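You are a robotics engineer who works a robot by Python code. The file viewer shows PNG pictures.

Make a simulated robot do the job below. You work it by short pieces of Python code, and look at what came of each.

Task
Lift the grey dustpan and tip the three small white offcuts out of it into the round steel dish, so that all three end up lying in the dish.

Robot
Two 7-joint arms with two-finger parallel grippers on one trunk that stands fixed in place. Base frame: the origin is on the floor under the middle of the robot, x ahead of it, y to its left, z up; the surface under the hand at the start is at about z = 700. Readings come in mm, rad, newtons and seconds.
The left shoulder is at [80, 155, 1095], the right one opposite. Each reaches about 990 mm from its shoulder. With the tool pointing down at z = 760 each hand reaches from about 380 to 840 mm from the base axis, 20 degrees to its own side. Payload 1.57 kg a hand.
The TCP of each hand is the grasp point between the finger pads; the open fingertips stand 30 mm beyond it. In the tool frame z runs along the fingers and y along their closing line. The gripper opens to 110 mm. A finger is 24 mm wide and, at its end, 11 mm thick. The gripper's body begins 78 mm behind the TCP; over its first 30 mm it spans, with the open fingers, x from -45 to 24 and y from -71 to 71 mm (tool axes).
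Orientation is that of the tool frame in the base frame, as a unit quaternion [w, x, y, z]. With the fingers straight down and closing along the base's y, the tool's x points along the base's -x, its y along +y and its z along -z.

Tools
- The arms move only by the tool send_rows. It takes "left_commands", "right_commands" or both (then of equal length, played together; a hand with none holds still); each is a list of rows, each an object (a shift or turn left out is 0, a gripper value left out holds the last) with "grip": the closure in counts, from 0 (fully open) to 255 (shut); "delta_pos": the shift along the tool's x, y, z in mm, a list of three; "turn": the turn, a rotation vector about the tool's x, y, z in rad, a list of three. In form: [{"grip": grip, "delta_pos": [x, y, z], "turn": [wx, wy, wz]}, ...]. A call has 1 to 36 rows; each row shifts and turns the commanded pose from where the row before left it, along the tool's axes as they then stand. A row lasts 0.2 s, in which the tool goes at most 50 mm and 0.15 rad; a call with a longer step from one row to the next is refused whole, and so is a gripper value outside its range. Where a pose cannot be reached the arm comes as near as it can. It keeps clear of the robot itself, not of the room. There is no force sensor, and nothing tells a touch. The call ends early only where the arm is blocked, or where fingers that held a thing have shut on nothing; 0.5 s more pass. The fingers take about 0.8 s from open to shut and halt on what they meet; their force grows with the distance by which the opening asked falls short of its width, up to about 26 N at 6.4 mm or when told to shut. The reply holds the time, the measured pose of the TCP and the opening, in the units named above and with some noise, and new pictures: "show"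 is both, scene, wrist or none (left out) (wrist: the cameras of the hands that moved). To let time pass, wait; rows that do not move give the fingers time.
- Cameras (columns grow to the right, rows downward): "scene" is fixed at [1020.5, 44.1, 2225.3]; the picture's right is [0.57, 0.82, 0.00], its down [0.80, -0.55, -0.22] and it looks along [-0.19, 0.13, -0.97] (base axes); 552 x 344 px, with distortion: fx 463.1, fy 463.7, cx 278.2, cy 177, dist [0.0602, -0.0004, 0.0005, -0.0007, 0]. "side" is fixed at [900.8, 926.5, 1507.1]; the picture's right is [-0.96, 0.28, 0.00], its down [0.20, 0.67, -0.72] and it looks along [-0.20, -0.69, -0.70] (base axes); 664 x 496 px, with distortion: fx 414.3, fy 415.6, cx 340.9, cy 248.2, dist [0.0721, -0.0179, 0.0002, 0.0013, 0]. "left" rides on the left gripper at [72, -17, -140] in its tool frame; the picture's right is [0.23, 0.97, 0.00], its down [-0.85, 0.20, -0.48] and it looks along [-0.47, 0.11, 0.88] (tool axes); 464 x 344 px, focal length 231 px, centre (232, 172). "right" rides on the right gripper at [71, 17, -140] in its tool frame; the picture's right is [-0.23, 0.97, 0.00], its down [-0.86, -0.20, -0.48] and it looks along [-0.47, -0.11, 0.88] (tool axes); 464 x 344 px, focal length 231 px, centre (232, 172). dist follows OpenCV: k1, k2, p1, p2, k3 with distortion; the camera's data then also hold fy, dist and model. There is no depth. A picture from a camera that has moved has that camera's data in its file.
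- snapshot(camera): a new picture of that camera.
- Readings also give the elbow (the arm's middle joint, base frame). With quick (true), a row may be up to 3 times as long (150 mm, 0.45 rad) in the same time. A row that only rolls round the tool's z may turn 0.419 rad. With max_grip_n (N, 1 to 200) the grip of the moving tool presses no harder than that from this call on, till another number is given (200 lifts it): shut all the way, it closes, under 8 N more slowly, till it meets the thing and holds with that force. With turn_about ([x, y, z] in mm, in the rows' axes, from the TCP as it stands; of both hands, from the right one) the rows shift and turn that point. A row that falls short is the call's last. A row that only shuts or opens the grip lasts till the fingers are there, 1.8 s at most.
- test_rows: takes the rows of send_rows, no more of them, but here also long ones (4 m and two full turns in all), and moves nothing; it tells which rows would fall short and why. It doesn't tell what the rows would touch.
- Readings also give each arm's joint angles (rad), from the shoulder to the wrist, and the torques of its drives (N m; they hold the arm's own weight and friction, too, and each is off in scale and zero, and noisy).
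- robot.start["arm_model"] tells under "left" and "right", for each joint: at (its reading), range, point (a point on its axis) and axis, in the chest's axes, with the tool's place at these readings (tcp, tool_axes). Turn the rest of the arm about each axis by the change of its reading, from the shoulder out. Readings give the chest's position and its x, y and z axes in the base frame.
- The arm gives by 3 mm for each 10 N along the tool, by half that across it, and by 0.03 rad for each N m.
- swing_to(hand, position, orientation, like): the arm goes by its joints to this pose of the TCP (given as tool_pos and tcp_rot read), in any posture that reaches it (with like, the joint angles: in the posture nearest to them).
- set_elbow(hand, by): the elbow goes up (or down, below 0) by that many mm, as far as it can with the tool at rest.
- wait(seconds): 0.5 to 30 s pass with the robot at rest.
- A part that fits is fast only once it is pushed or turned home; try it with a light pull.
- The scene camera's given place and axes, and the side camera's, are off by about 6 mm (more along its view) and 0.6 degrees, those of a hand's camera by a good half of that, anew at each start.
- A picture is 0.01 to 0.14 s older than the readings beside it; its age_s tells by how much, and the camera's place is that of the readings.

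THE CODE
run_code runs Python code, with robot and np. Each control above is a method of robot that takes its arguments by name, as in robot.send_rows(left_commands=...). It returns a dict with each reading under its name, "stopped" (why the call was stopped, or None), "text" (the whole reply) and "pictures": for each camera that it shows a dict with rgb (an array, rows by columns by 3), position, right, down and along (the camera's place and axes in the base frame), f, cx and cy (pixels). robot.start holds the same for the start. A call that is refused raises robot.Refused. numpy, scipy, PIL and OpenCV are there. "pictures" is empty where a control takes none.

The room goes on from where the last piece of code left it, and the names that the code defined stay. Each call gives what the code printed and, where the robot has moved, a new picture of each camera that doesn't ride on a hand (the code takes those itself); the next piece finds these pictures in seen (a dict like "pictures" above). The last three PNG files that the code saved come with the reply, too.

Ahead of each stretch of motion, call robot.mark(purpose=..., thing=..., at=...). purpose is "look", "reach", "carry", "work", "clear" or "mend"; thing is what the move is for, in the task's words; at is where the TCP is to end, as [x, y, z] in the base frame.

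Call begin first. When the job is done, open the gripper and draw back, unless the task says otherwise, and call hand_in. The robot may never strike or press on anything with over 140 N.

Request:
begin()

```text
The code runs in /workdir/runs/start0.
time_s: 0.0
left_tool_pos: [573.1, 395.4, 1127.3]
left_tcp_rot: [-0.001, -0.001, 1.0, -0.001]
left_finger_gap: 110.1
left_joint angles: [0.356, 0.37, -0.028, 1.426, -0.143, 1.286, -0.346]
left_joint torques: [-0.76, -18.05, 1.8, -8.51, -0.13, 0.21, 0.16]
left_elbow: [248.6, 272.7, 1431.5]
right_tool_pos: [621.7, -153.3, 1029.0]
right_tcp_rot: [0.0, 0.0, 1.0, 0.0]
right_finger_gap: 110.1
right_joint angles: [-0.112, 0.499, -0.077, 1.621, -0.145, 1.031, 0.117]
right_joint torques: [-2.89, -27.36, 2.38, -4.74, 0.15, 0.46, -0.08]
right_elbow: [301.0, -183.4, 1419.9]
chest position: [83.1, 1.9, 1094.2]
chest axes: [[1.0, 0.0002, -0.0034], [-0.0002, 1.0, -0.0005], [0.0034, 0.0005, 1.0]]
at 0 s; pictures: scene, side
```

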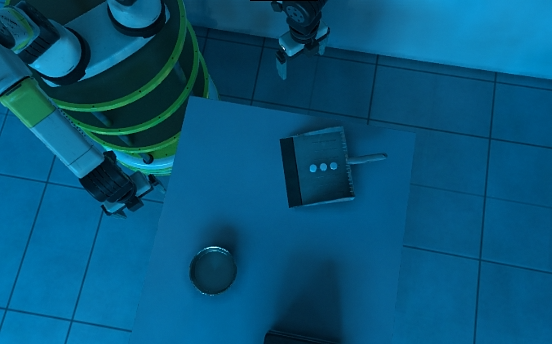

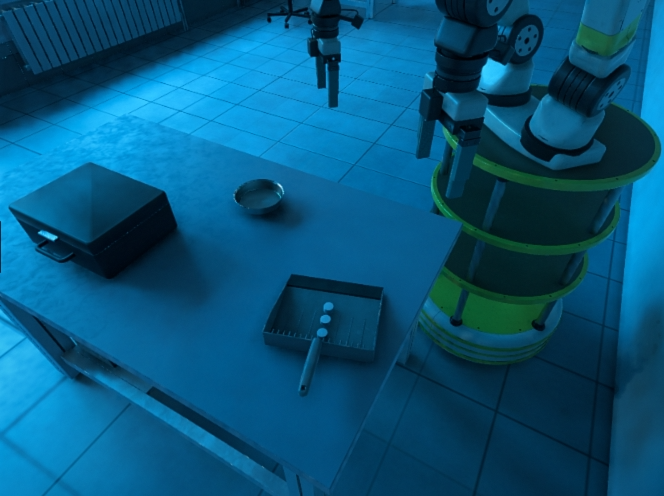

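```python
from PIL import Image
import cv2, os
print(robot.start.keys())
print(robot.start['arm_model'])
P=robot.start['pictures']
for k,v in P.items(): print(k,{a:b for a,b in v.items() if a!='rgb'})
def enh(rgb):
    a=rgb.astype(float)
    g=a[...,1]*0.5+a[...,2]*0.5
    return g
def crop(rgb,box,s,name,gray=True,gamma=0.7):
    x0,y0,x1,y1=box
    a=rgb[y0:y1,x0:x1]
    if gray:
        g=enh(a); lo,hi=np.percentile(g,0.2),np.percentile(g,99.9)
        a=(np.clip((g-lo)/(hi-lo),0,1)**gamma*255).astype(np.uint8)
    a=cv2.resize(a,None,fx=s,fy=s,interpolation=cv2.INTER_CUBIC)
    Image.fromarray(a).save(name)
crop(P['scene']['rgb'],(265,110,405,220),8,'a.png')
crop(P['side']['rgb'],(250,260,400,410),7,'b.png')
r=robot.snapshot(camera='left')
print({a:b for a,b in r['pictures']['left'].items() if a!='rgb'})
L0=r['pictures']['left']
crop(L0['rgb'],(0,0,464,344),2,'c.png')
```

```text
dict_keys(['stopped', 'text', 'time_s', 'left_tool_pos', 'left_tcp_rot', 'left_finger_gap', 'left_joint angles', 'left_joint torques', 'left_elbow', 'right_tool_pos', 'right_tcp_rot', 'right_finger_gap', 'right_joint angles', 'right_joint torques', 'right_elbow', 'chest position', 'chest axes', 'pictures', 'arm_model'])
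{'left': {'at': [0.35692, 0.36984, -0.02775, 1.42611, -0.14329, 1.28613, -0.3461], 'range': [[-2.25147, 2.25147], [-1.46608, 2.05949], [-2.56563, 2.56563], [0.03491, 2.56563], [-2.86234, 2.86234], [-2.00713, 2.00713], [-3.00197, 3.00197]], 'point': [[-3.2, 130.6, -147.6], [-3.7, 154.4, 0.5], [35.8, 186.5, 106.6], [161.3, 272.5, 338.3], [269.9, 317.6, 344.3], [483.8, 394.7, 279.1], [484.2, 394.8, 209.1]], 'axis': [[-0.0033, 0.1588, 0.9873], [-0.3489, 0.9251, -0.15], [-0.3357, -0.2727, -0.9016], [-0.3729, 0.9174, -0.1387], [-0.9043, -0.326, 0.2755], [-0.3395, 0.9406, -0.0015], [-0.0058, -0.0005, 1.0]], 'slides': [False, False, False, False, False, False, False], 'tcp': [485.2, 394.8, 36.1], 'tool_axes': [[-1.0, -0.0002, -0.0058], [-0.0002, 1.0, 0.0005], [0.0058, 0.0005, -1.0]]}, 'right': {'at': [-0.111, 0.49934, -0.07662, 1.62124, -0.14399, 1.03114, 0.11764], 'range': [[-2.25147, 2.25147], [-1.46608, 2.05949], [-2.56563, 2.56563], [0.03491, 2.56563], [-2.86234, 2.86234], [-2.00713, 2.00713], [-3.00197, 3.00197]], 'point': [[-3.2, -131.6, -147.8], [-3.7, -155.6, 0.3], [52.0, -165.9, 103.5], [215.7, -186.4, 326.2], [330.8, -178.3, 302.5], [533.0, -154.3, 182.2], [533.4, -154.3, 112.2]], 'axis': [[0.0033, 0.1598, -0.9871], [-0.1113, 0.9811, 0.1585], [0.4729, -0.088, 0.8767], [-0.0441, 0.9914, 0.1233], [0.8551, 0.1013, -0.5085], [-0.1178, 0.993, -0.0003], [0.0062, 0.0004, -1.0]], 'slides': [False, False, False, False, False, False, False], 'tcp': [534.5, -154.2, -60.8], 'tool_axes': [[-1.0, -0.0003, -0.0062], [-0.0003, 1.0, 0.0004], [0.0062, 0.0004, -1.0]]}}
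scene {'position': array([1020.5,   44.1, 2225.3]), 'right': array([0.5682, 0.8229, 0.    ]), 'down': array([ 0.8018, -0.5537, -0.2249]), 'along': array([-0.1851,  0.1278, -0.9744]), 'f': 463.1, 'cx': 278.2, 'cy': 177.0, 'fy': 463.7, 'dist': array([ 0.0602, -0.0004,  0.0005, -0.0007,  0.    ]), 'model': 'radial', 'age_s': 0.024}
right {'position': array([ 549.3, -136.6, 1170.1]), 'right': array([ 2.273e-01,  9.739e-01, -4.000e-04]), 'down': array([ 0.855 , -0.1993,  0.4787]), 'along': array([ 0.4661, -0.1092, -0.878 ]), 'f': 230.6, 'cx': 232.0, 'cy': 172.0, 'age_s': 0.026}
left {'position': array([ 501.1,  380.6, 1266.5]), 'right': array([-2.286e-01,  9.735e-01, -5.000e-04]), 'down': array([0.8555, 0.2012, 0.4771]), 'along': array([ 0.4645,  0.1086, -0.8789]), 'f': 230.6, 'cx': 232.0, 'cy': 172.0, 'age_s': 0.021}
side {'position': array([ 900.8,  926.5, 1507.1]), 'right': array([-0.959 ,  0.2833,  0.    ]), 'down': array([ 0.1978,  0.6697, -0.7158]), 'along': array([-0.2028, -0.6864, -0.6983]), 'f': 414.3, 'cx': 340.9, 'cy': 248.2, 'fy': 415.6, 'dist': array([ 0.0721, -0.0179,  0.0002,  0.0013,  0.    ]), 'model': 'radial', 'age_s': 0.047}
{'position': array([ 501.1,  380.6, 1266.5]), 'right': array([-2.286e-01,  9.735e-01, -5.000e-04]), 'down': array([0.8555, 0.2012, 0.4771]), 'along': array([ 0.4645,  0.1086, -0.8789]), 'f': 230.6, 'cx': 232.0, 'cy': 172.0, 'age_s': 0.021}
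at 0 s; pictures: a.png, b.png, c.png
```

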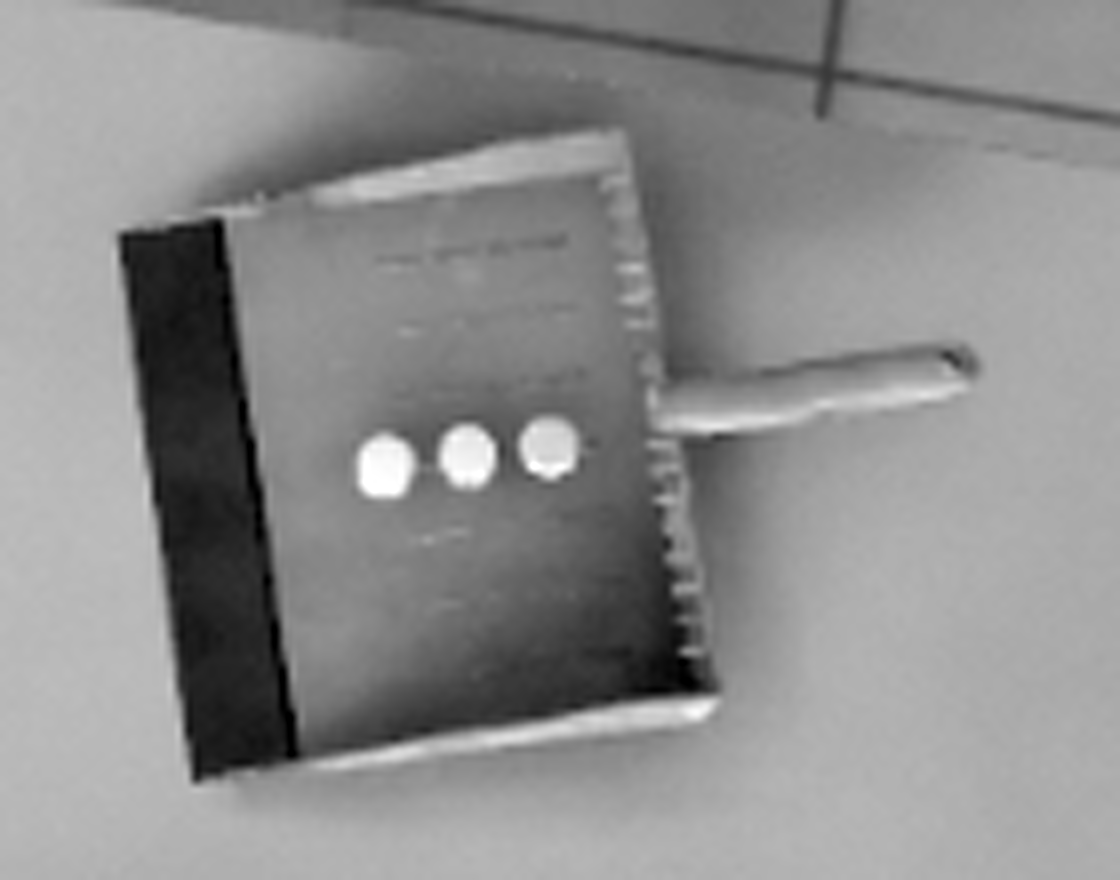

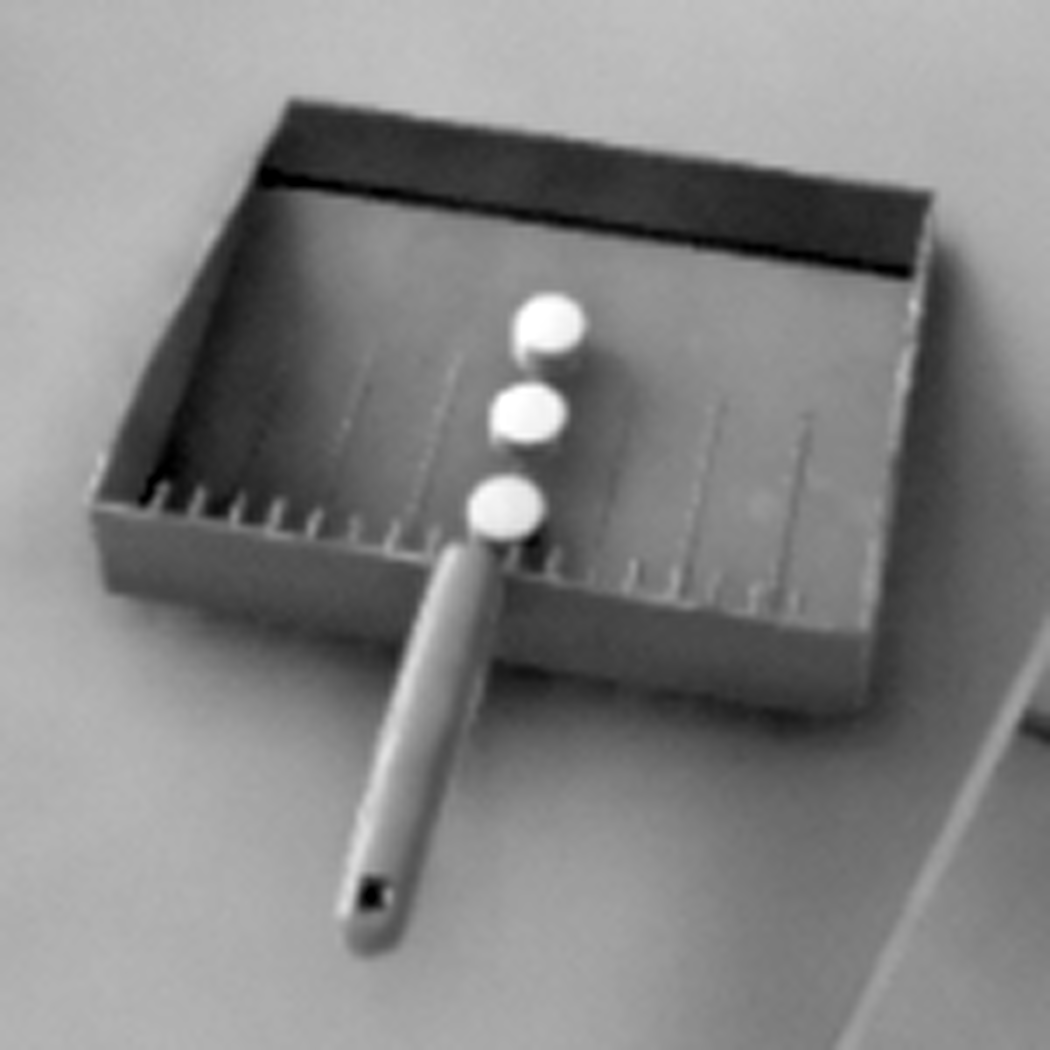

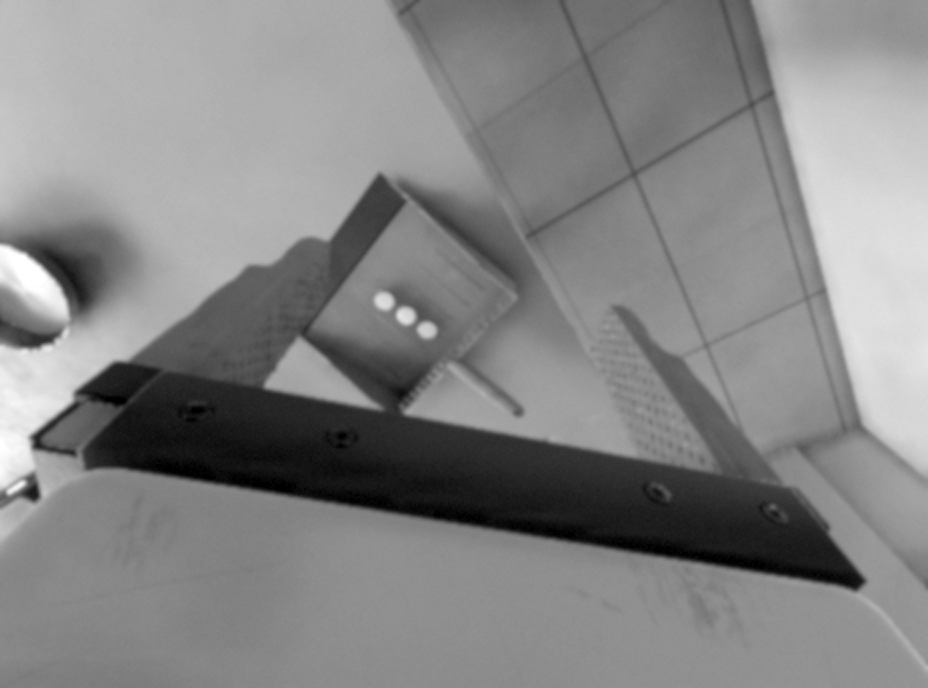

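```python
def ray(c,uv):
    uv=np.array(uv,float)
    fx=c['f'];fy=c.get('fy',fx)
    if 'dist' in c:
        K=np.array([[fx,0,c['cx']],[0,fy,c['cy']],[0,0,1]])
        n=cv2.undistortPoints(uv.reshape(1,1,2),K,np.array(c['dist'])).ravel()
    else: n=np.array([(uv[0]-c['cx'])/fx,(uv[1]-c['cy'])/fy])
    d=np.array(c['along'])+n[0]*np.array(c['right'])+n[1]*np.array(c['down'])
    return np.array(c['position'],float),d/np.linalg.norm(d)
def proj(c,p):
    p=np.atleast_2d(np.array(p,float))-c['position']
    R=np.array([c['right'],c['down'],c['along']])
    q=p@R.T
    fx=c['f'];fy=c.get('fy',fx)
    K=np.array([[fx,0,c['cx']],[0,fy,c['cy']],[0,0,1]])
    uv,_=cv2.projectPoints(q,np.zeros(3),np.zeros(3),K,np.array(c.get('dist',np.zeros(5)),float))
    return uv.reshape(-1,2)
def tri(obs):
    A=np.zeros((3,3));b=np.zeros(3);rs=[]
    for c,uv in obs:
        o,d=ray(c,uv);M=np.eye(3)-np.outer(d,d);A+=M;b+=M@o;rs.append((o,M))
    p=np.linalg.solve(A,b)
    return p.round(1),[round(float(np.linalg.norm(M@(p-o))),1) for o,M in rs]
def onz(c,uv,z):
    o,d=ray(c,uv);return (o+d*(z-o[2])/d[2]).round(1)
def un(box,s,uv): return (box[0]+uv[0]/s-0.5,box[1]+uv[1]/s-0.5)
S=P['scene'];D=P['side']
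fa=lambda *uv:un((265,110),8,uv); fb=lambda *uv:un((250,260),7,uv); fc=lambda *uv:un((0,0),2,uv)
pts={'lipA':(fa(117,234),fb(935,192),fc(381,173)),
'lipB':(fa(193,783),fb(291,98),None),
'backA':(fa(622,128),fb(868,632),fc(517,295)),
'backB':(fa(720,706),fb(92,505),fc(399,413)),
'o1':(fa(385,464),fb(551,322),fc(384,300)),
'o2':(fa(468,453),fb(529,412),fc(406,315)),
'o3':(fa(549,444),fb(506,507),fc(428,329)),
'hroot':(fa(655,408),fb(472,548),fc(451,364)),
'hole':(fa(957,361),fb(372,893),None),
'hend':(fa(982,366),fb(367,945),fc(523,414))}
for k,(a,b,c) in pts.items():
    print(k,tri([(S,a),(D,b)]), tri([(S,a),(D,b),(L0,c)]) if c else '')
crop(S['rgb'],(175,230,255,310),10,'a.png')
crop(D['rgb'],(220,165,300,230),11,'b.png')
crop(P['right']['rgb'],(0,0,464,344),2,'c.png')
```

```text
lipA (array([620.9, 319.8, 726.6]), [7.3, 7.3]) (array([610.8, 312.1, 711.6]), [16.5, 4.3, 13.3])
lipB (array([830., 211., 725.]), [8.7, 8.7]) 
backA (array([715.3, 507.1, 776.6]), [6.7, 6.7]) (array([704.9, 499.5, 751.1]), [18.9, 6.8, 14.6])
backB (array([926.8, 396.1, 768.9]), [11.1, 11.1]) (array([921.2, 387.5, 743.1]), [21.7, 10.4, 15.1])
o1 (array([769.1, 350.4, 744.5]), [8.1, 8.1]) (array([760.5, 341. , 724.2]), [18.7, 6.1, 14.5])
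o2 (array([784.7, 381.6, 742.5]), [7.8, 7.8]) (array([776.4, 372.3, 720.8]), [18.9, 6.3, 14.6])
o3 (array([800.2, 412.1, 739.2]), [7.7, 7.7]) (array([792.3, 403.6, 716.3]), [18.6, 6.9, 14.1])
hroot (array([818. , 447.2, 775.2]), [7.3, 7.3]) (array([812.3, 440.3, 756.1]), [15.9, 6.4, 11.4])
hole (array([871.9, 552.7, 792.5]), [8.7, 8.7]) 
hend (array([877.1, 562.3, 784.8]), [10.0, 10.0]) (array([871.4, 556.2, 756. ]), [20.8, 10.0, 14.0])
at 0 s; pictures: a.png, b.png, c.png
```

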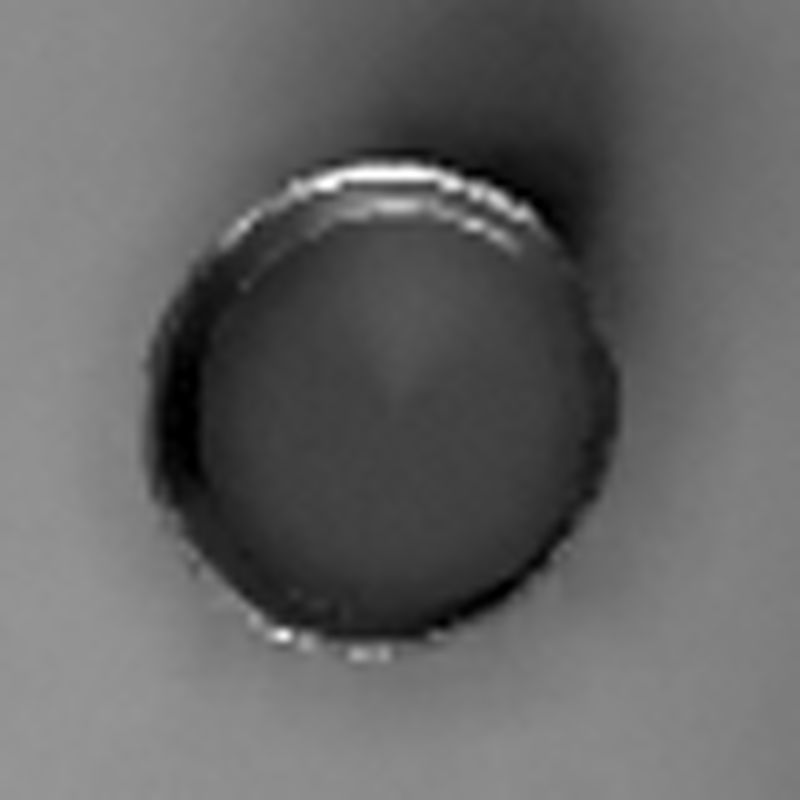

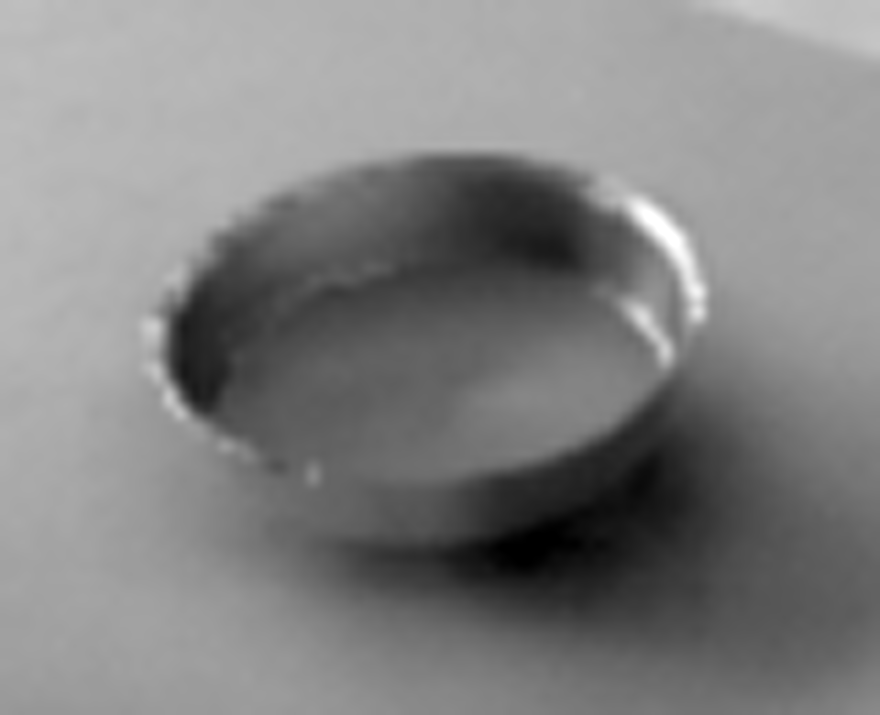

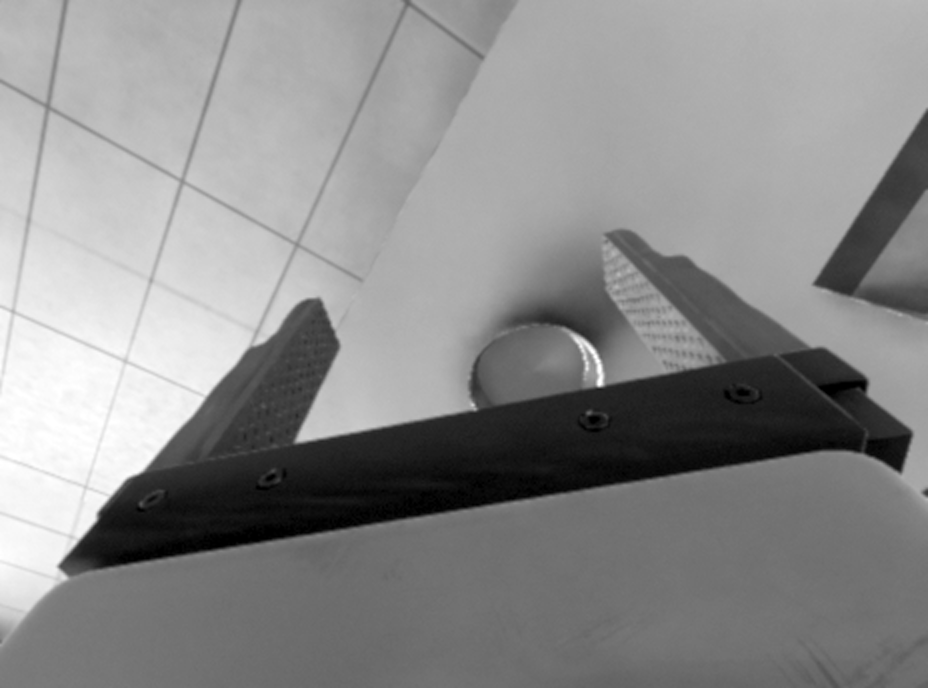

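```python
def avg(cam,n=6):
    ims=[]
    for i in range(n):
        c=robot.snapshot(camera=cam)['pictures'][cam]; ims.append(c)
    c=dict(ims[-1]); c['rgb']=np.mean([i['rgb'].astype(float) for i in ims],0)
    for k in ['position','right','down','along']: c[k]=np.mean([i[k] for i in ims],0)
    return c
S=avg('scene');D=avg('side');L0=avg('left');R0=avg('right')
from scipy.spatial.transform import Rotation as Rot
def qR(q): return Rot.from_quat([q[1],q[2],q[3],q[0]]).as_matrix()
def Rq(R):
    q=Rot.from_matrix(R).as_quat(); return [q[3],q[0],q[1],q[2]]
st=robot.start
def tips(h,r=st):
    p=np.array(r[h+'_tool_pos']);R=qR(r[h+'_tcp_rot']);g=r[h+'_finger_gap']/2
    return np.array([p+R@np.array([x,s*y,30]) for s in(-1,1) for y in (g,g+11) for x in(-12,12)])
def view(c,box,s,name,pts=None,gamma=0.7,lines=None):
    x0,y0,x1,y1=box
    g=enh(c['rgb'][y0:y1,x0:x1]); lo,hi=np.percentile(g,0.2),np.percentile(g,99.9)
    a=(np.clip((g-lo)/(hi-lo),0,1)**gamma*255).astype(np.uint8)
    a=cv2.resize(a,None,fx=s,fy=s,interpolation=cv2.INTER_CUBIC); a=np.dstack([a]*3).copy()
    T=lambda uv:(int(round((uv[0]+.5-x0)*s)),int(round((uv[1]+.5-y0)*s)))
    if pts is not None:
        for uv in proj(c,pts): cv2.circle(a,T(uv),2,(255,0,0),-1)
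    if lines is not None:
        for l in lines:
            u=proj(c,l)
            for i in range(len(u)-1): cv2.line(a,T(u[i]),T(u[i+1]),(255,40,40),1,cv2.LINE_AA)
    if name: Image.fromarray(a).save(name)
    return a
tp=np.vstack([tips('left'),tips('right')])
a=view(S,(260,10,345,95),8,None,tp);b=view(S,(90,150,175,235),8,None,tp)
Image.fromarray(np.hstack([a,b])).save('a.png')
a=view(D,(400,125,485,210),8,None,tp);b=view(D,(285,35,370,120),8,None,tp)
Image.fromarray(np.hstack([a,b])).save('b.png')
a=view(L0,(100,90,380,250),4,None,tips('left'));b=view(R0,(100,90,380,250),4,None,tips('right'))
Image.fromarray(np.vstack([a,b])).save('c.png')
```

```text
at 0 s; pictures: a.png, b.png, c.png
```

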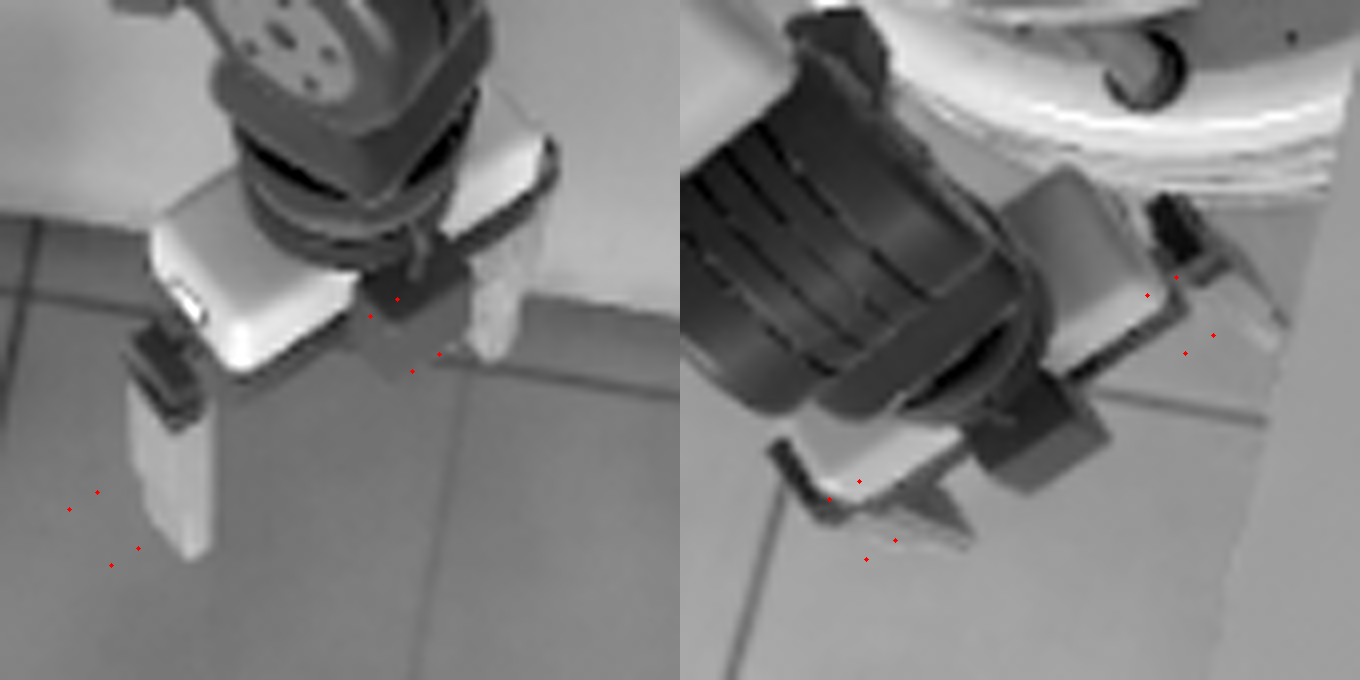

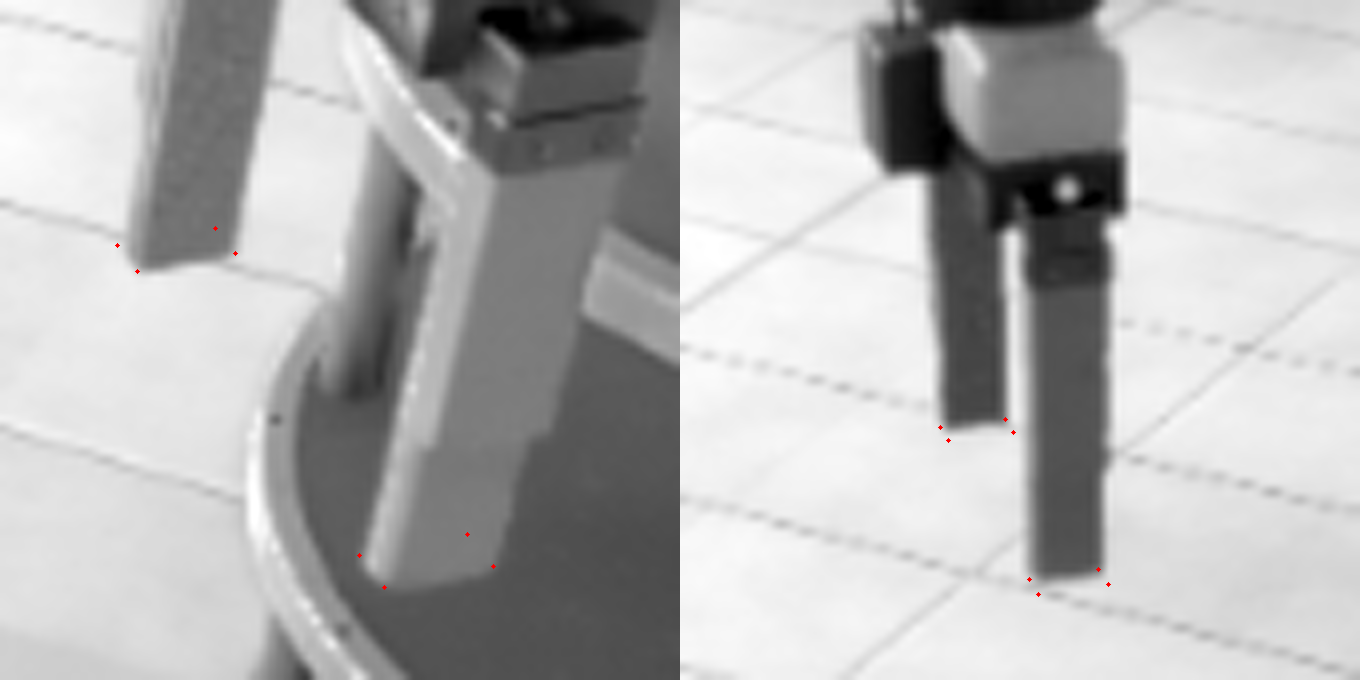

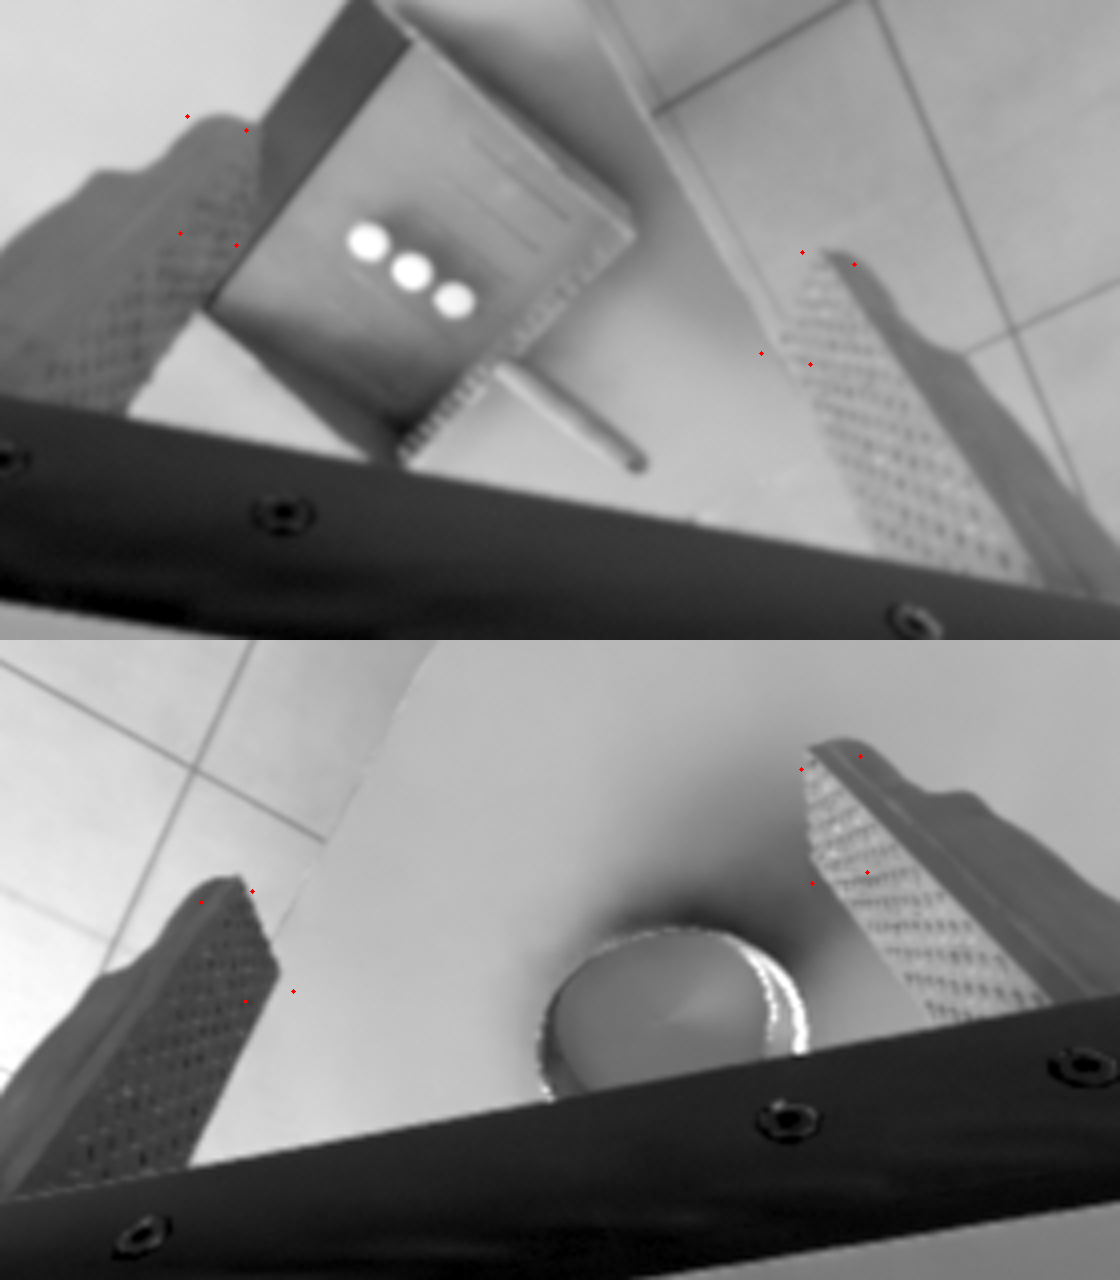

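```python
view(S,(0,0,552,344),3,'a.png');view(D,(0,0,664,496),2,'b.png');view(L0,(0,0,464,260),3,'c.png');
for uv in [(636,173),(753,103),(707,346),(805,298),(584,58)]:
    p=onz(L0,fc(*uv),0);print(p,(proj(S,p)+.5)*3,(proj(D,p)+.5)*2)
for uv in [(183,181),(298,243),(49,106),(126,361),(408,3)]:
    p=onz(R0,fc(*uv),0);print(p,(proj(S,p)+.5)*3,(proj(D,p)+.5)*2)
```

```text
[573.8 853.3   0. ] [[1079.81474604  351.43523073]] [[ 900.47221703 1214.443808  ]]
[ 358.5 1065.6    0. ] [[1103.90608513  188.37995349]] [[1146.69281713 1380.55112923]]
[1000.7 1274.6    0. ] [[1439.64465766  413.86316827]] [[ 688.95538457 1979.40531354]]
[ 786.1 1480.4    0. ] [[1452.16182129  248.60865137]] [[ 997.90542708 2162.91058096]]
[364.5 633.2   0. ] [[901.96920561 325.39373817]] [[952.96463773 984.51897746]]
[ 575.1 -844.3    0. ] [[183.92486731 954.03965234]] [[615.55784125 436.27025506]]
[ 780.9 -633.5    0. ] [[376.49849666 985.88067348]] [[556.50823531 501.40872864]]
[  360.1 -1055.8     0. ] [[-13.79550129 918.09606725]] [[668.66125148 380.04235372]]
[  995.9 -1267.1     0. ] [[  47.29233017 1404.31179289]] [[448.86337357 375.04033482]]
[ 363.3 -214.2    0. ] [[473.65776264 604.71651637]] [[764.92203498 586.71347657]]
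at 0 s; pictures: a.png, b.png, c.png
```

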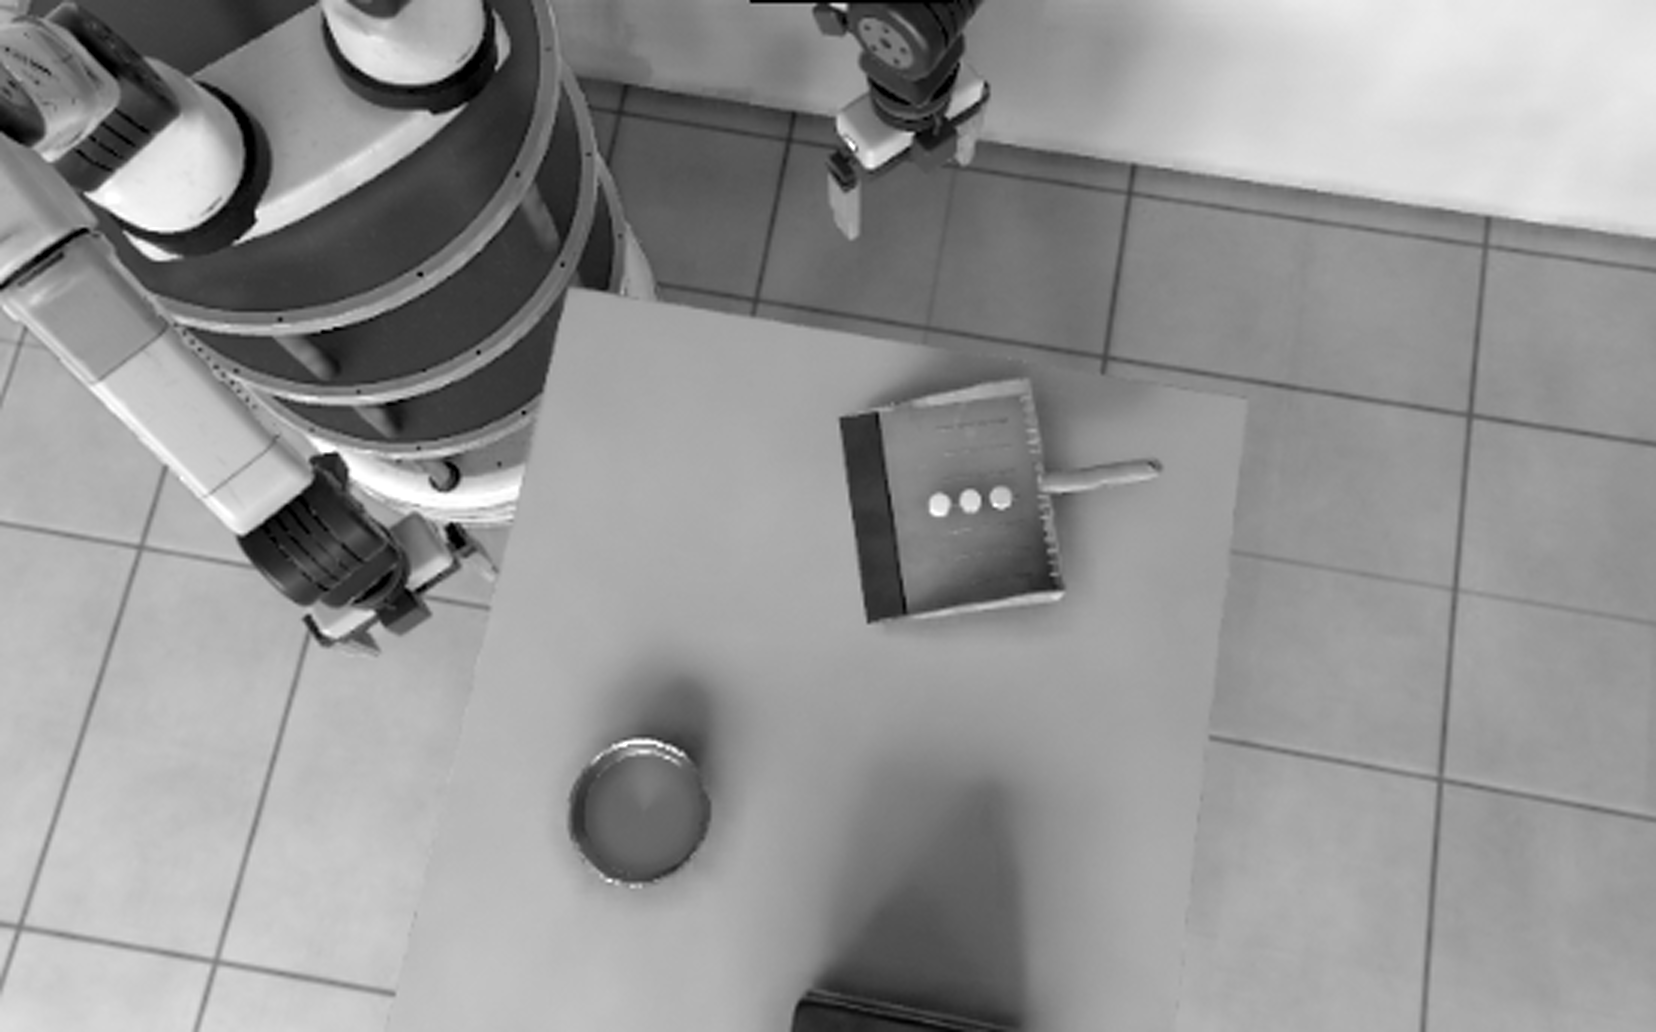

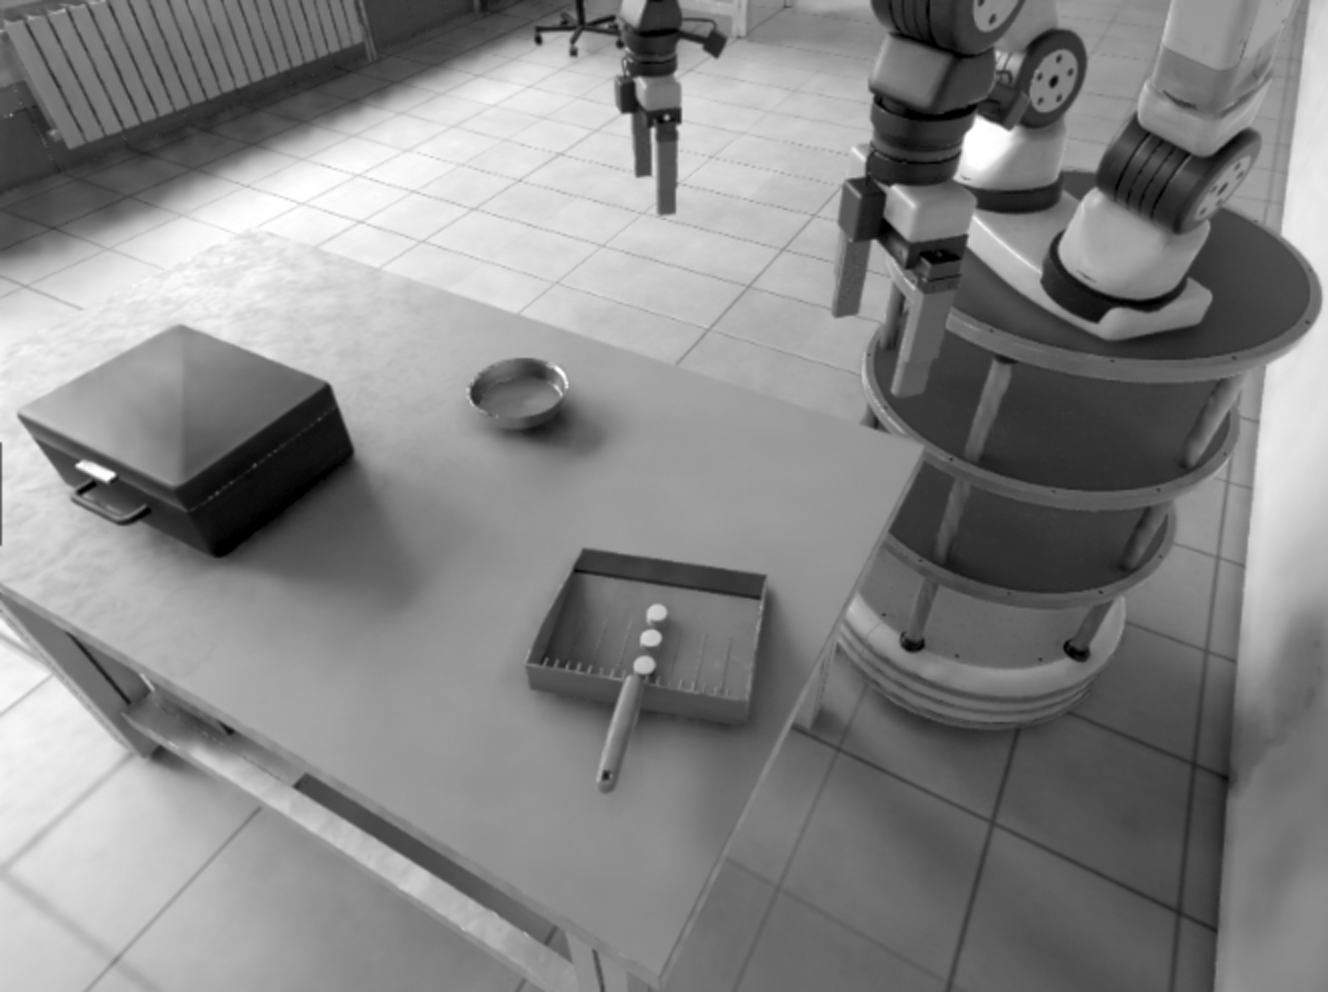

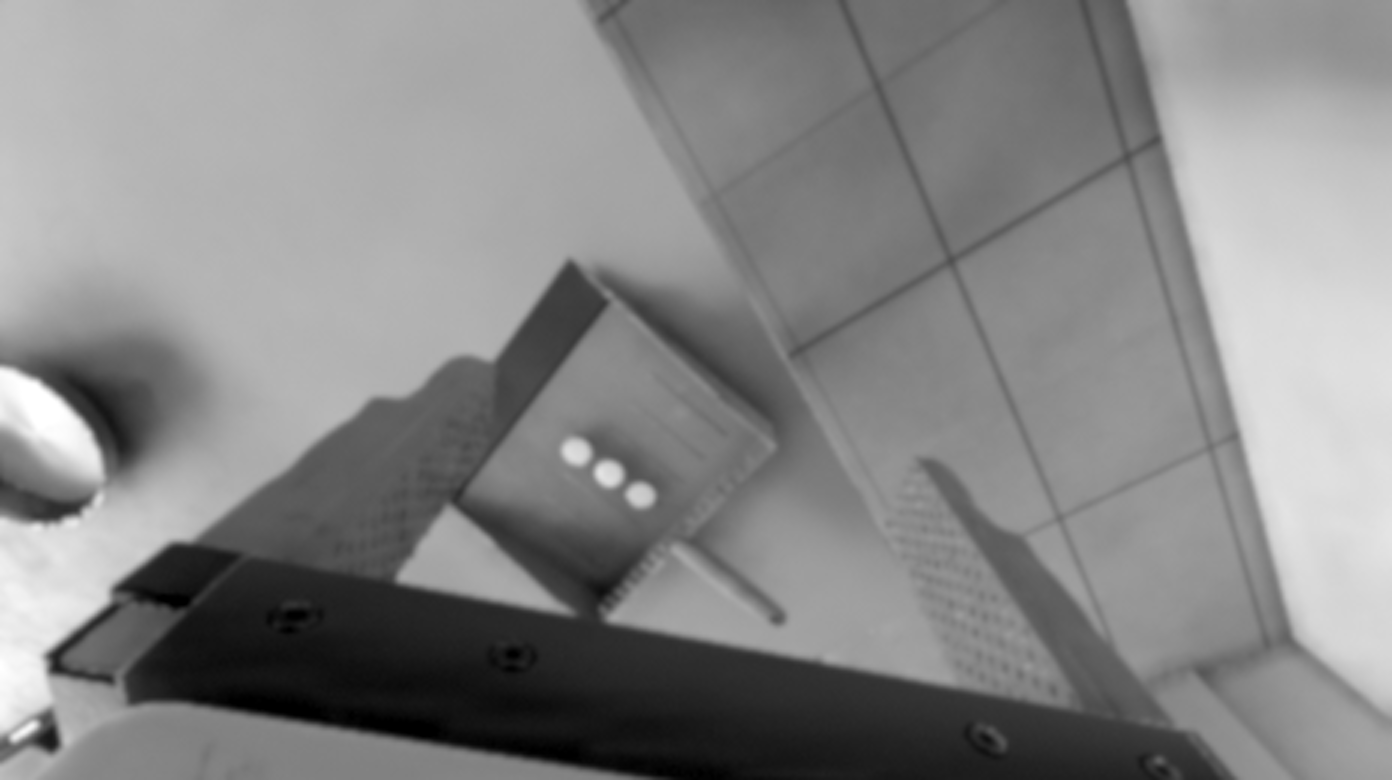

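```python
from scipy.optimize import least_squares
s3=lambda *uv:un((0,0),3,uv); s2=lambda *uv:un((0,0),2,uv)
def adj(c,x):
    # x: rotation (cam axes), shift (cam axes)
    M=np.array([c['right'],c['down'],c['along']]).T
    u,_,vt=np.linalg.svd(M);M=u@vt
    M2=M@Rot.from_rotvec(x[:3]).as_matrix()
    d=dict(c);d['position']=np.array(c['position'])+M@x[3:6];d['right'],d['down'],d['along']=M2.T
    return d
cams={'S':(S,0),'D':(D,1),'L0':(L0,2),'R0':(R0,3)}
fl=lambda *uv:un((100,90),4,uv)
O={'lipA':dict(S=fa(117,234),D=fb(935,192),L0=s3(571,259)),
'lipB':dict(S=fa(193,783),D=fb(291,98),R0=s2(813,285)),
'ridA':dict(S=fa(222,217),L0=fl(414,42)),
'backA':dict(S=fa(622,128),D=fb(868,632),L0=fl(636,232)),
'backB':dict(S=fa(720,706),D=fb(92,505)),
'o1':dict(S=fa(385,464),D=fb(551,322),L0=fl(368,242)),
'o2':dict(S=fa(468,453),D=fb(529,412),L0=fl(411,271)),
'o3':dict(S=fa(549,444),D=fb(506,507),L0=fl(454,300)),
'hole':dict(S=fa(957,361),D=fb(372,893),L0=fl(634,461)),
'F1':dict(S=s3(1107,357),L0=s3(953,260)),'F2':dict(S=s3(1130,192),L0=s3(1129,156)),
'F3':dict(S=s3(1472,415),L0=s3(1060,518)),'F4':dict(S=s3(1486,245),L0=s3(1210,449)),
'F5':dict(S=s3(756,300),D=s2(993,824)),'F6':dict(S=s3(790,139),D=s2(1184,915)),
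'F7':dict(S=s3(217,963),R0=s2(183,181)),'F8':dict(S=s3(20,928),R0=s2(49,106)),
'T1':dict(S=s3(569,287),D=s2(924,447)),'T2':dict(S=s3(1247,398),D=s2(661,978))}
tl,tr=tips('left'),tips('right')
# offsets of seen fingertips from projected ones (px)
K=[('S',tl[0],proj(S,tl[0])[0]+np.array([76,-3])/8),('S',tl[6],proj(S,tl[6])[0]+np.array([78,-6])/8),
('S',tr[0],proj(S,tr[0])[0]+np.array([82,-3])/8),('S',tr[6],proj(S,tr[6])[0]+np.array([82,-6])/8),
('D',tl[0],proj(D,tl[0])[0]+np.array([2,1])/8),('D',tl[6],proj(D,tl[6])[0]+np.array([4,2])/8),
('D',tr[0],proj(D,tr[0])[0]+np.array([-4,-10])/8),('D',tr[6],proj(D,tr[6])[0]+np.array([-4,-10])/8),
('L0',tl[1],fl(263,124)),('L0',tl[5],fl(820,249)),
('R0',tr[1],un((100,90),4,(240,877-640))),('R0',tr[5],un((100,90),4,(805,748-640)))]
def BA(O,K,cams,verbose=True):
    names=list(O)
    p0=np.array([tri([(cams[c][0],uv) for c,uv in O[n].items()])[0] for n in names])
    def res(x):
        C={k:adj(c,x[6*i:6*i+6]) for k,(c,i) in cams.items()}
        pts=x[25:].reshape(-1,3);zt=x[24];r=[]
        for n,p in zip(names,pts):
            for c,uv in O[n].items(): r+=list((proj(C[c],p)[0]-uv)/0.5)
            if n[0]=='F': r.append(p[2]/2)
            if n[0]=='T': r.append((p[2]-zt)/1)
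            if n[:3]=='lip': r.append((p[2]-zt-1.5)/1)
        for c,p,uv in K: r+=list((proj(C[c],p)[0]-uv)/(0.7 if c in 'SD' else 2))
        for i in range(4):
            k=1 if i<2 else .55
            r+=list(x[6*i:6*i+3]/(0.0105*k))+list(x[6*i+3:6*i+6]/(np.array([5,5,9])*k))
        return np.array(r)
    sol=least_squares(res,np.r_[np.zeros(24),700,p0.ravel()],x_scale='jac',loss='soft_l1')
    x=sol.x
    PT=dict(zip(names,x[25:].reshape(-1,3)))
    C={k:adj(c,x[6*i:6*i+6]) for k,(c,i) in cams.items()}
    if verbose:
        print('cost',sol.cost,'table',x[24]);print(x[:24].reshape(4,6).round(4))
        for n in names: print(n,PT[n].round(1),{c:(proj(C[c],PT[n])[0]-uv).round(1).tolist() for c,uv in O[n].items()})
    return x,C,PT
np.set_printoptions(suppress=True,linewidth=150)
X,C,PT=BA(O,K,cams)
# dish rim
ra=[un((175,230),10,u) for u in [(385,162),(222,243),(145,420),(170,545),(280,640),(370,658),(620,410),(530,207),(590,535)]]
rb=[un((220,165),11,u) for u in [(145,335),(175,412),(240,458),(440,487),(600,437),(705,305),(655,203),(470,153),(300,185),(185,270)]]
def fitc(obs,x0):
    def r(x):
        out=[]
        for c,uv in obs:
            o,d=ray(c,uv);p=o+d*(x[2]-o[2])/d[2];out.append(np.hypot(*(p[:2]-x[:2]))-x[3])
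        return out
    s=least_squares(r,x0);return s.x.round(1),np.round(s.fun,1)
rr=[un((100,90),4,(u,v-640)) for u,v in [(535,1050),(570,972),(680,925),(770,955),(809,1035)]]
print(fitc([(C['S'],u) for u in ra]+[(C['D'],u) for u in rb]+[(C['R0'],u) for u in rr],[830,-170,740,75]))
```

```text
cost 16.75277824401404 table 697.797621002608
[[ 0.0056 -0.0146  0.0034 -8.4109  8.0263  4.5324]
 [-0.002   0.0013 -0.0023 -0.1611 -1.4891  3.6718]
 [-0.0031  0.001  -0.0019 -3.2021  0.5438 -1.4229]
 [-0.0045 -0.0001 -0.0017  0.7691  1.9991  3.2303]]
lipA [603.3 299.4 699.6] {'S': [0.3, -0.1], 'D': [-0.2, 0.4], 'L0': [-0.3, -0.4]}
lipB [817.  188.2 699.3] {'S': [-0.1, 0.0], 'D': [0.0, 0.1], 'R0': [0.0, 0.0]}
ridA [625.8 336.8 712.4] {'S': [-0.1, 0.0], 'L0': [0.0, 0.0]}
backA [698.7 489.5 746.6] {'S': [-0.0, -0.0], 'D': [0.3, 0.1], 'L0': [-0.3, 0.2]}
backB [915.4 376.9 743.2] {'S': [-0.5, -0.8], 'D': [-0.5, 0.1]}
o1 [754.9 329.9 718.3] {'S': [0.1, -0.1], 'D': [-0.2, -0.1], 'L0': [0.1, -0.1]}
o2 [770.7 361.  714.7] {'S': [-0.1, 0.2], 'D': [-0.0, -0.1], 'L0': [0.3, -0.0]}
o3 [786.8 392.5 711.3] {'S': [0.1, 0.2], 'D': [-0.0, -0.1], 'L0': [0.2, -0.1]}
hole [859.1 534.8 759.5] {'S': [-0.8, 0.2], 'D': [0.3, 0.2], 'L0': [-0.1, 1.3]}
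F1 [579.6 850.9  -0.2] {'S': [-0.1, -0.2], 'L0': [-0.1, 0.2]}
F2 [ 363.4 1064.1    0. ] {'S': [0.0, -0.0], 'L0': [-0.0, -0.0]}
F3 [1003.5 1274.9   -0.1] {'S': [-0.1, -0.0], 'L0': [0.1, 0.1]}
F4 [ 788.7 1487.6    0.3] {'S': [0.2, 0.3], 'L0': [0.1, -0.5]}
F5 [157.5 424.2  -0.2] {'S': [0.2, 0.1], 'D': [0.1, -0.1]}
F6 [-61.5 642.1  -0.1] {'S': [-0.1, -0.6], 'D': [-0.2, 0.1]}
F7 [ 584.6 -845.2    0. ] {'S': [-0.2, -0.0], 'R0': [0.2, 0.0]}
F8 [  369.9 -1058.7    -0.2] {'S': [0.2, -0.1], 'R0': [-0.2, 0.1]}
T1 [291.6 129.7 697.7] {'S': [0.2, 0.5], 'D': [0.4, -0.2]}
T2 [850.4 694.5 697.6] {'S': [0.3, -0.1], 'D': [0.0, -0.1]}
(array([ 849.8, -124.5,  740.3,   75.7]), array([ 0.3, -2.9, -2.1,  0.3, -0.4, -0.5, -0.9,  0.7,  1.1,  1.5,  0.4, -0.1,  0.1, -0.8, -0.5,  1.5,  1. ,  0.1, -2. ,  1. ,  0.8,  1.7,  0.2,
       -0.7]))
at 0 s; pictures: none, as the robot has not moved
```

```python
ZT=698.
lipc=(PT['lipA']+PT['lipB'])/2; lipc[2]=ZT
l=PT['lipB']-PT['lipA']+PT['backB']-PT['backA']; l[2]=0; l/=np.linalg.norm(l)
Z=np.array([0,0,1.]); h=np.cross(Z,l)
RP=np.array([l,h,Z]).T   # pan axes: x across, y lip->handle, z up
print(lipc,np.degrees(np.arctan2(h[1],h[0])))
for n in PT:
    if n[0] not in 'FT': print(n,(RP.T@(PT[n]-lipc)).round(1))
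from PIL import ImageDraw
def profile(c,xr,yr,z,axis=1):
    H,W=c['rgb'].shape[:2]
    cs=np.array([lipc+RP@np.array([x,y,z]) for x in xr for y in yr]);u=proj(c,cs)
    out=[];g=enh(c['rgb'])
    for v in range(max(0,int(u[:,1].min())),min(H,int(u[:,1].max())+2)):
        for uu in range(max(0,int(u[:,0].min())),min(W,int(u[:,0].max())+2)):
            p=RP.T@(onz(c,(uu,v),ZT+z)-lipc)
            if xr[0]<p[0]<xr[1] and yr[0]<p[1]<yr[1]: out.append((p[axis],g[v,uu]))
    return np.array(out)
def plot(sets,xr,name,step=5):
    W,H=1300,300;im=Image.new('RGB',(W,H*len(sets)),'white');d=ImageDraw.Draw(im)
    for i,(t,a) in enumerate(sets):
        X_=lambda x:(x-xr[0])/(xr[1]-xr[0])*W
        for x in range(xr[0],xr[1],step): d.line([X_(x),i*H,X_(x),i*H+H],fill=(220,220,220));d.text((X_(x)+2,i*H+H-12),str(x),fill='black')
        m=a[:,1].max()*1.1
        for x,y in a: d.ellipse([X_(x)-1,i*H+H-15-y/m*(H-15)-1,X_(x)+1,i*H+H-15-y/m*(H-15)+1],fill='blue')
        d.text((5,i*H+3),t,fill='red')
    im.save(name)
for k in C: print(k,(RP.T@(C[k]['position']-lipc)).round())
plot([('S',profile(C['S'],(-90,40),(-15,80),0)),('D',profile(C['D'],(-90,40),(-15,70),0)),('L0',profile(C['L0'],(-110,-30),(-15,80),0)),('R0',profile(C['R0'],(-30,100),(-15,80),0))],(-15,80),'a.png')
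plot([(k,profile(C[k],(-40,40),(240,290),48,0)) for k in ['S','D','L0']],(-40,40),'b.png')
view(D,(255,265,395,405),9,'c.png',gamma=.6);
```

```text
[710.13924586 243.80007812 698.        ] 62.525202845564976
lipA [-120.5    0.1    1.6]
lipB [120.5  -0.1   1.3]
ridA [-117.7   43.6   14.4]
backA [-123.5  212.7   48.6]
backB [120.7 212.8  45.2]
o1 [ 0.  97.1 20.3]
o2 [ -0.3 131.9  16.7]
o3 [ -0.6 167.2  13.3]
hole [ -2.1 326.9  61.5]
S [ 373.  -43. 1521.]
D [-145.  690.  808.]
L0 [-247.   22.  570.]
R0 [  36. -410.  470.]
at 0 s; pictures: a.png, b.png, c.png
```

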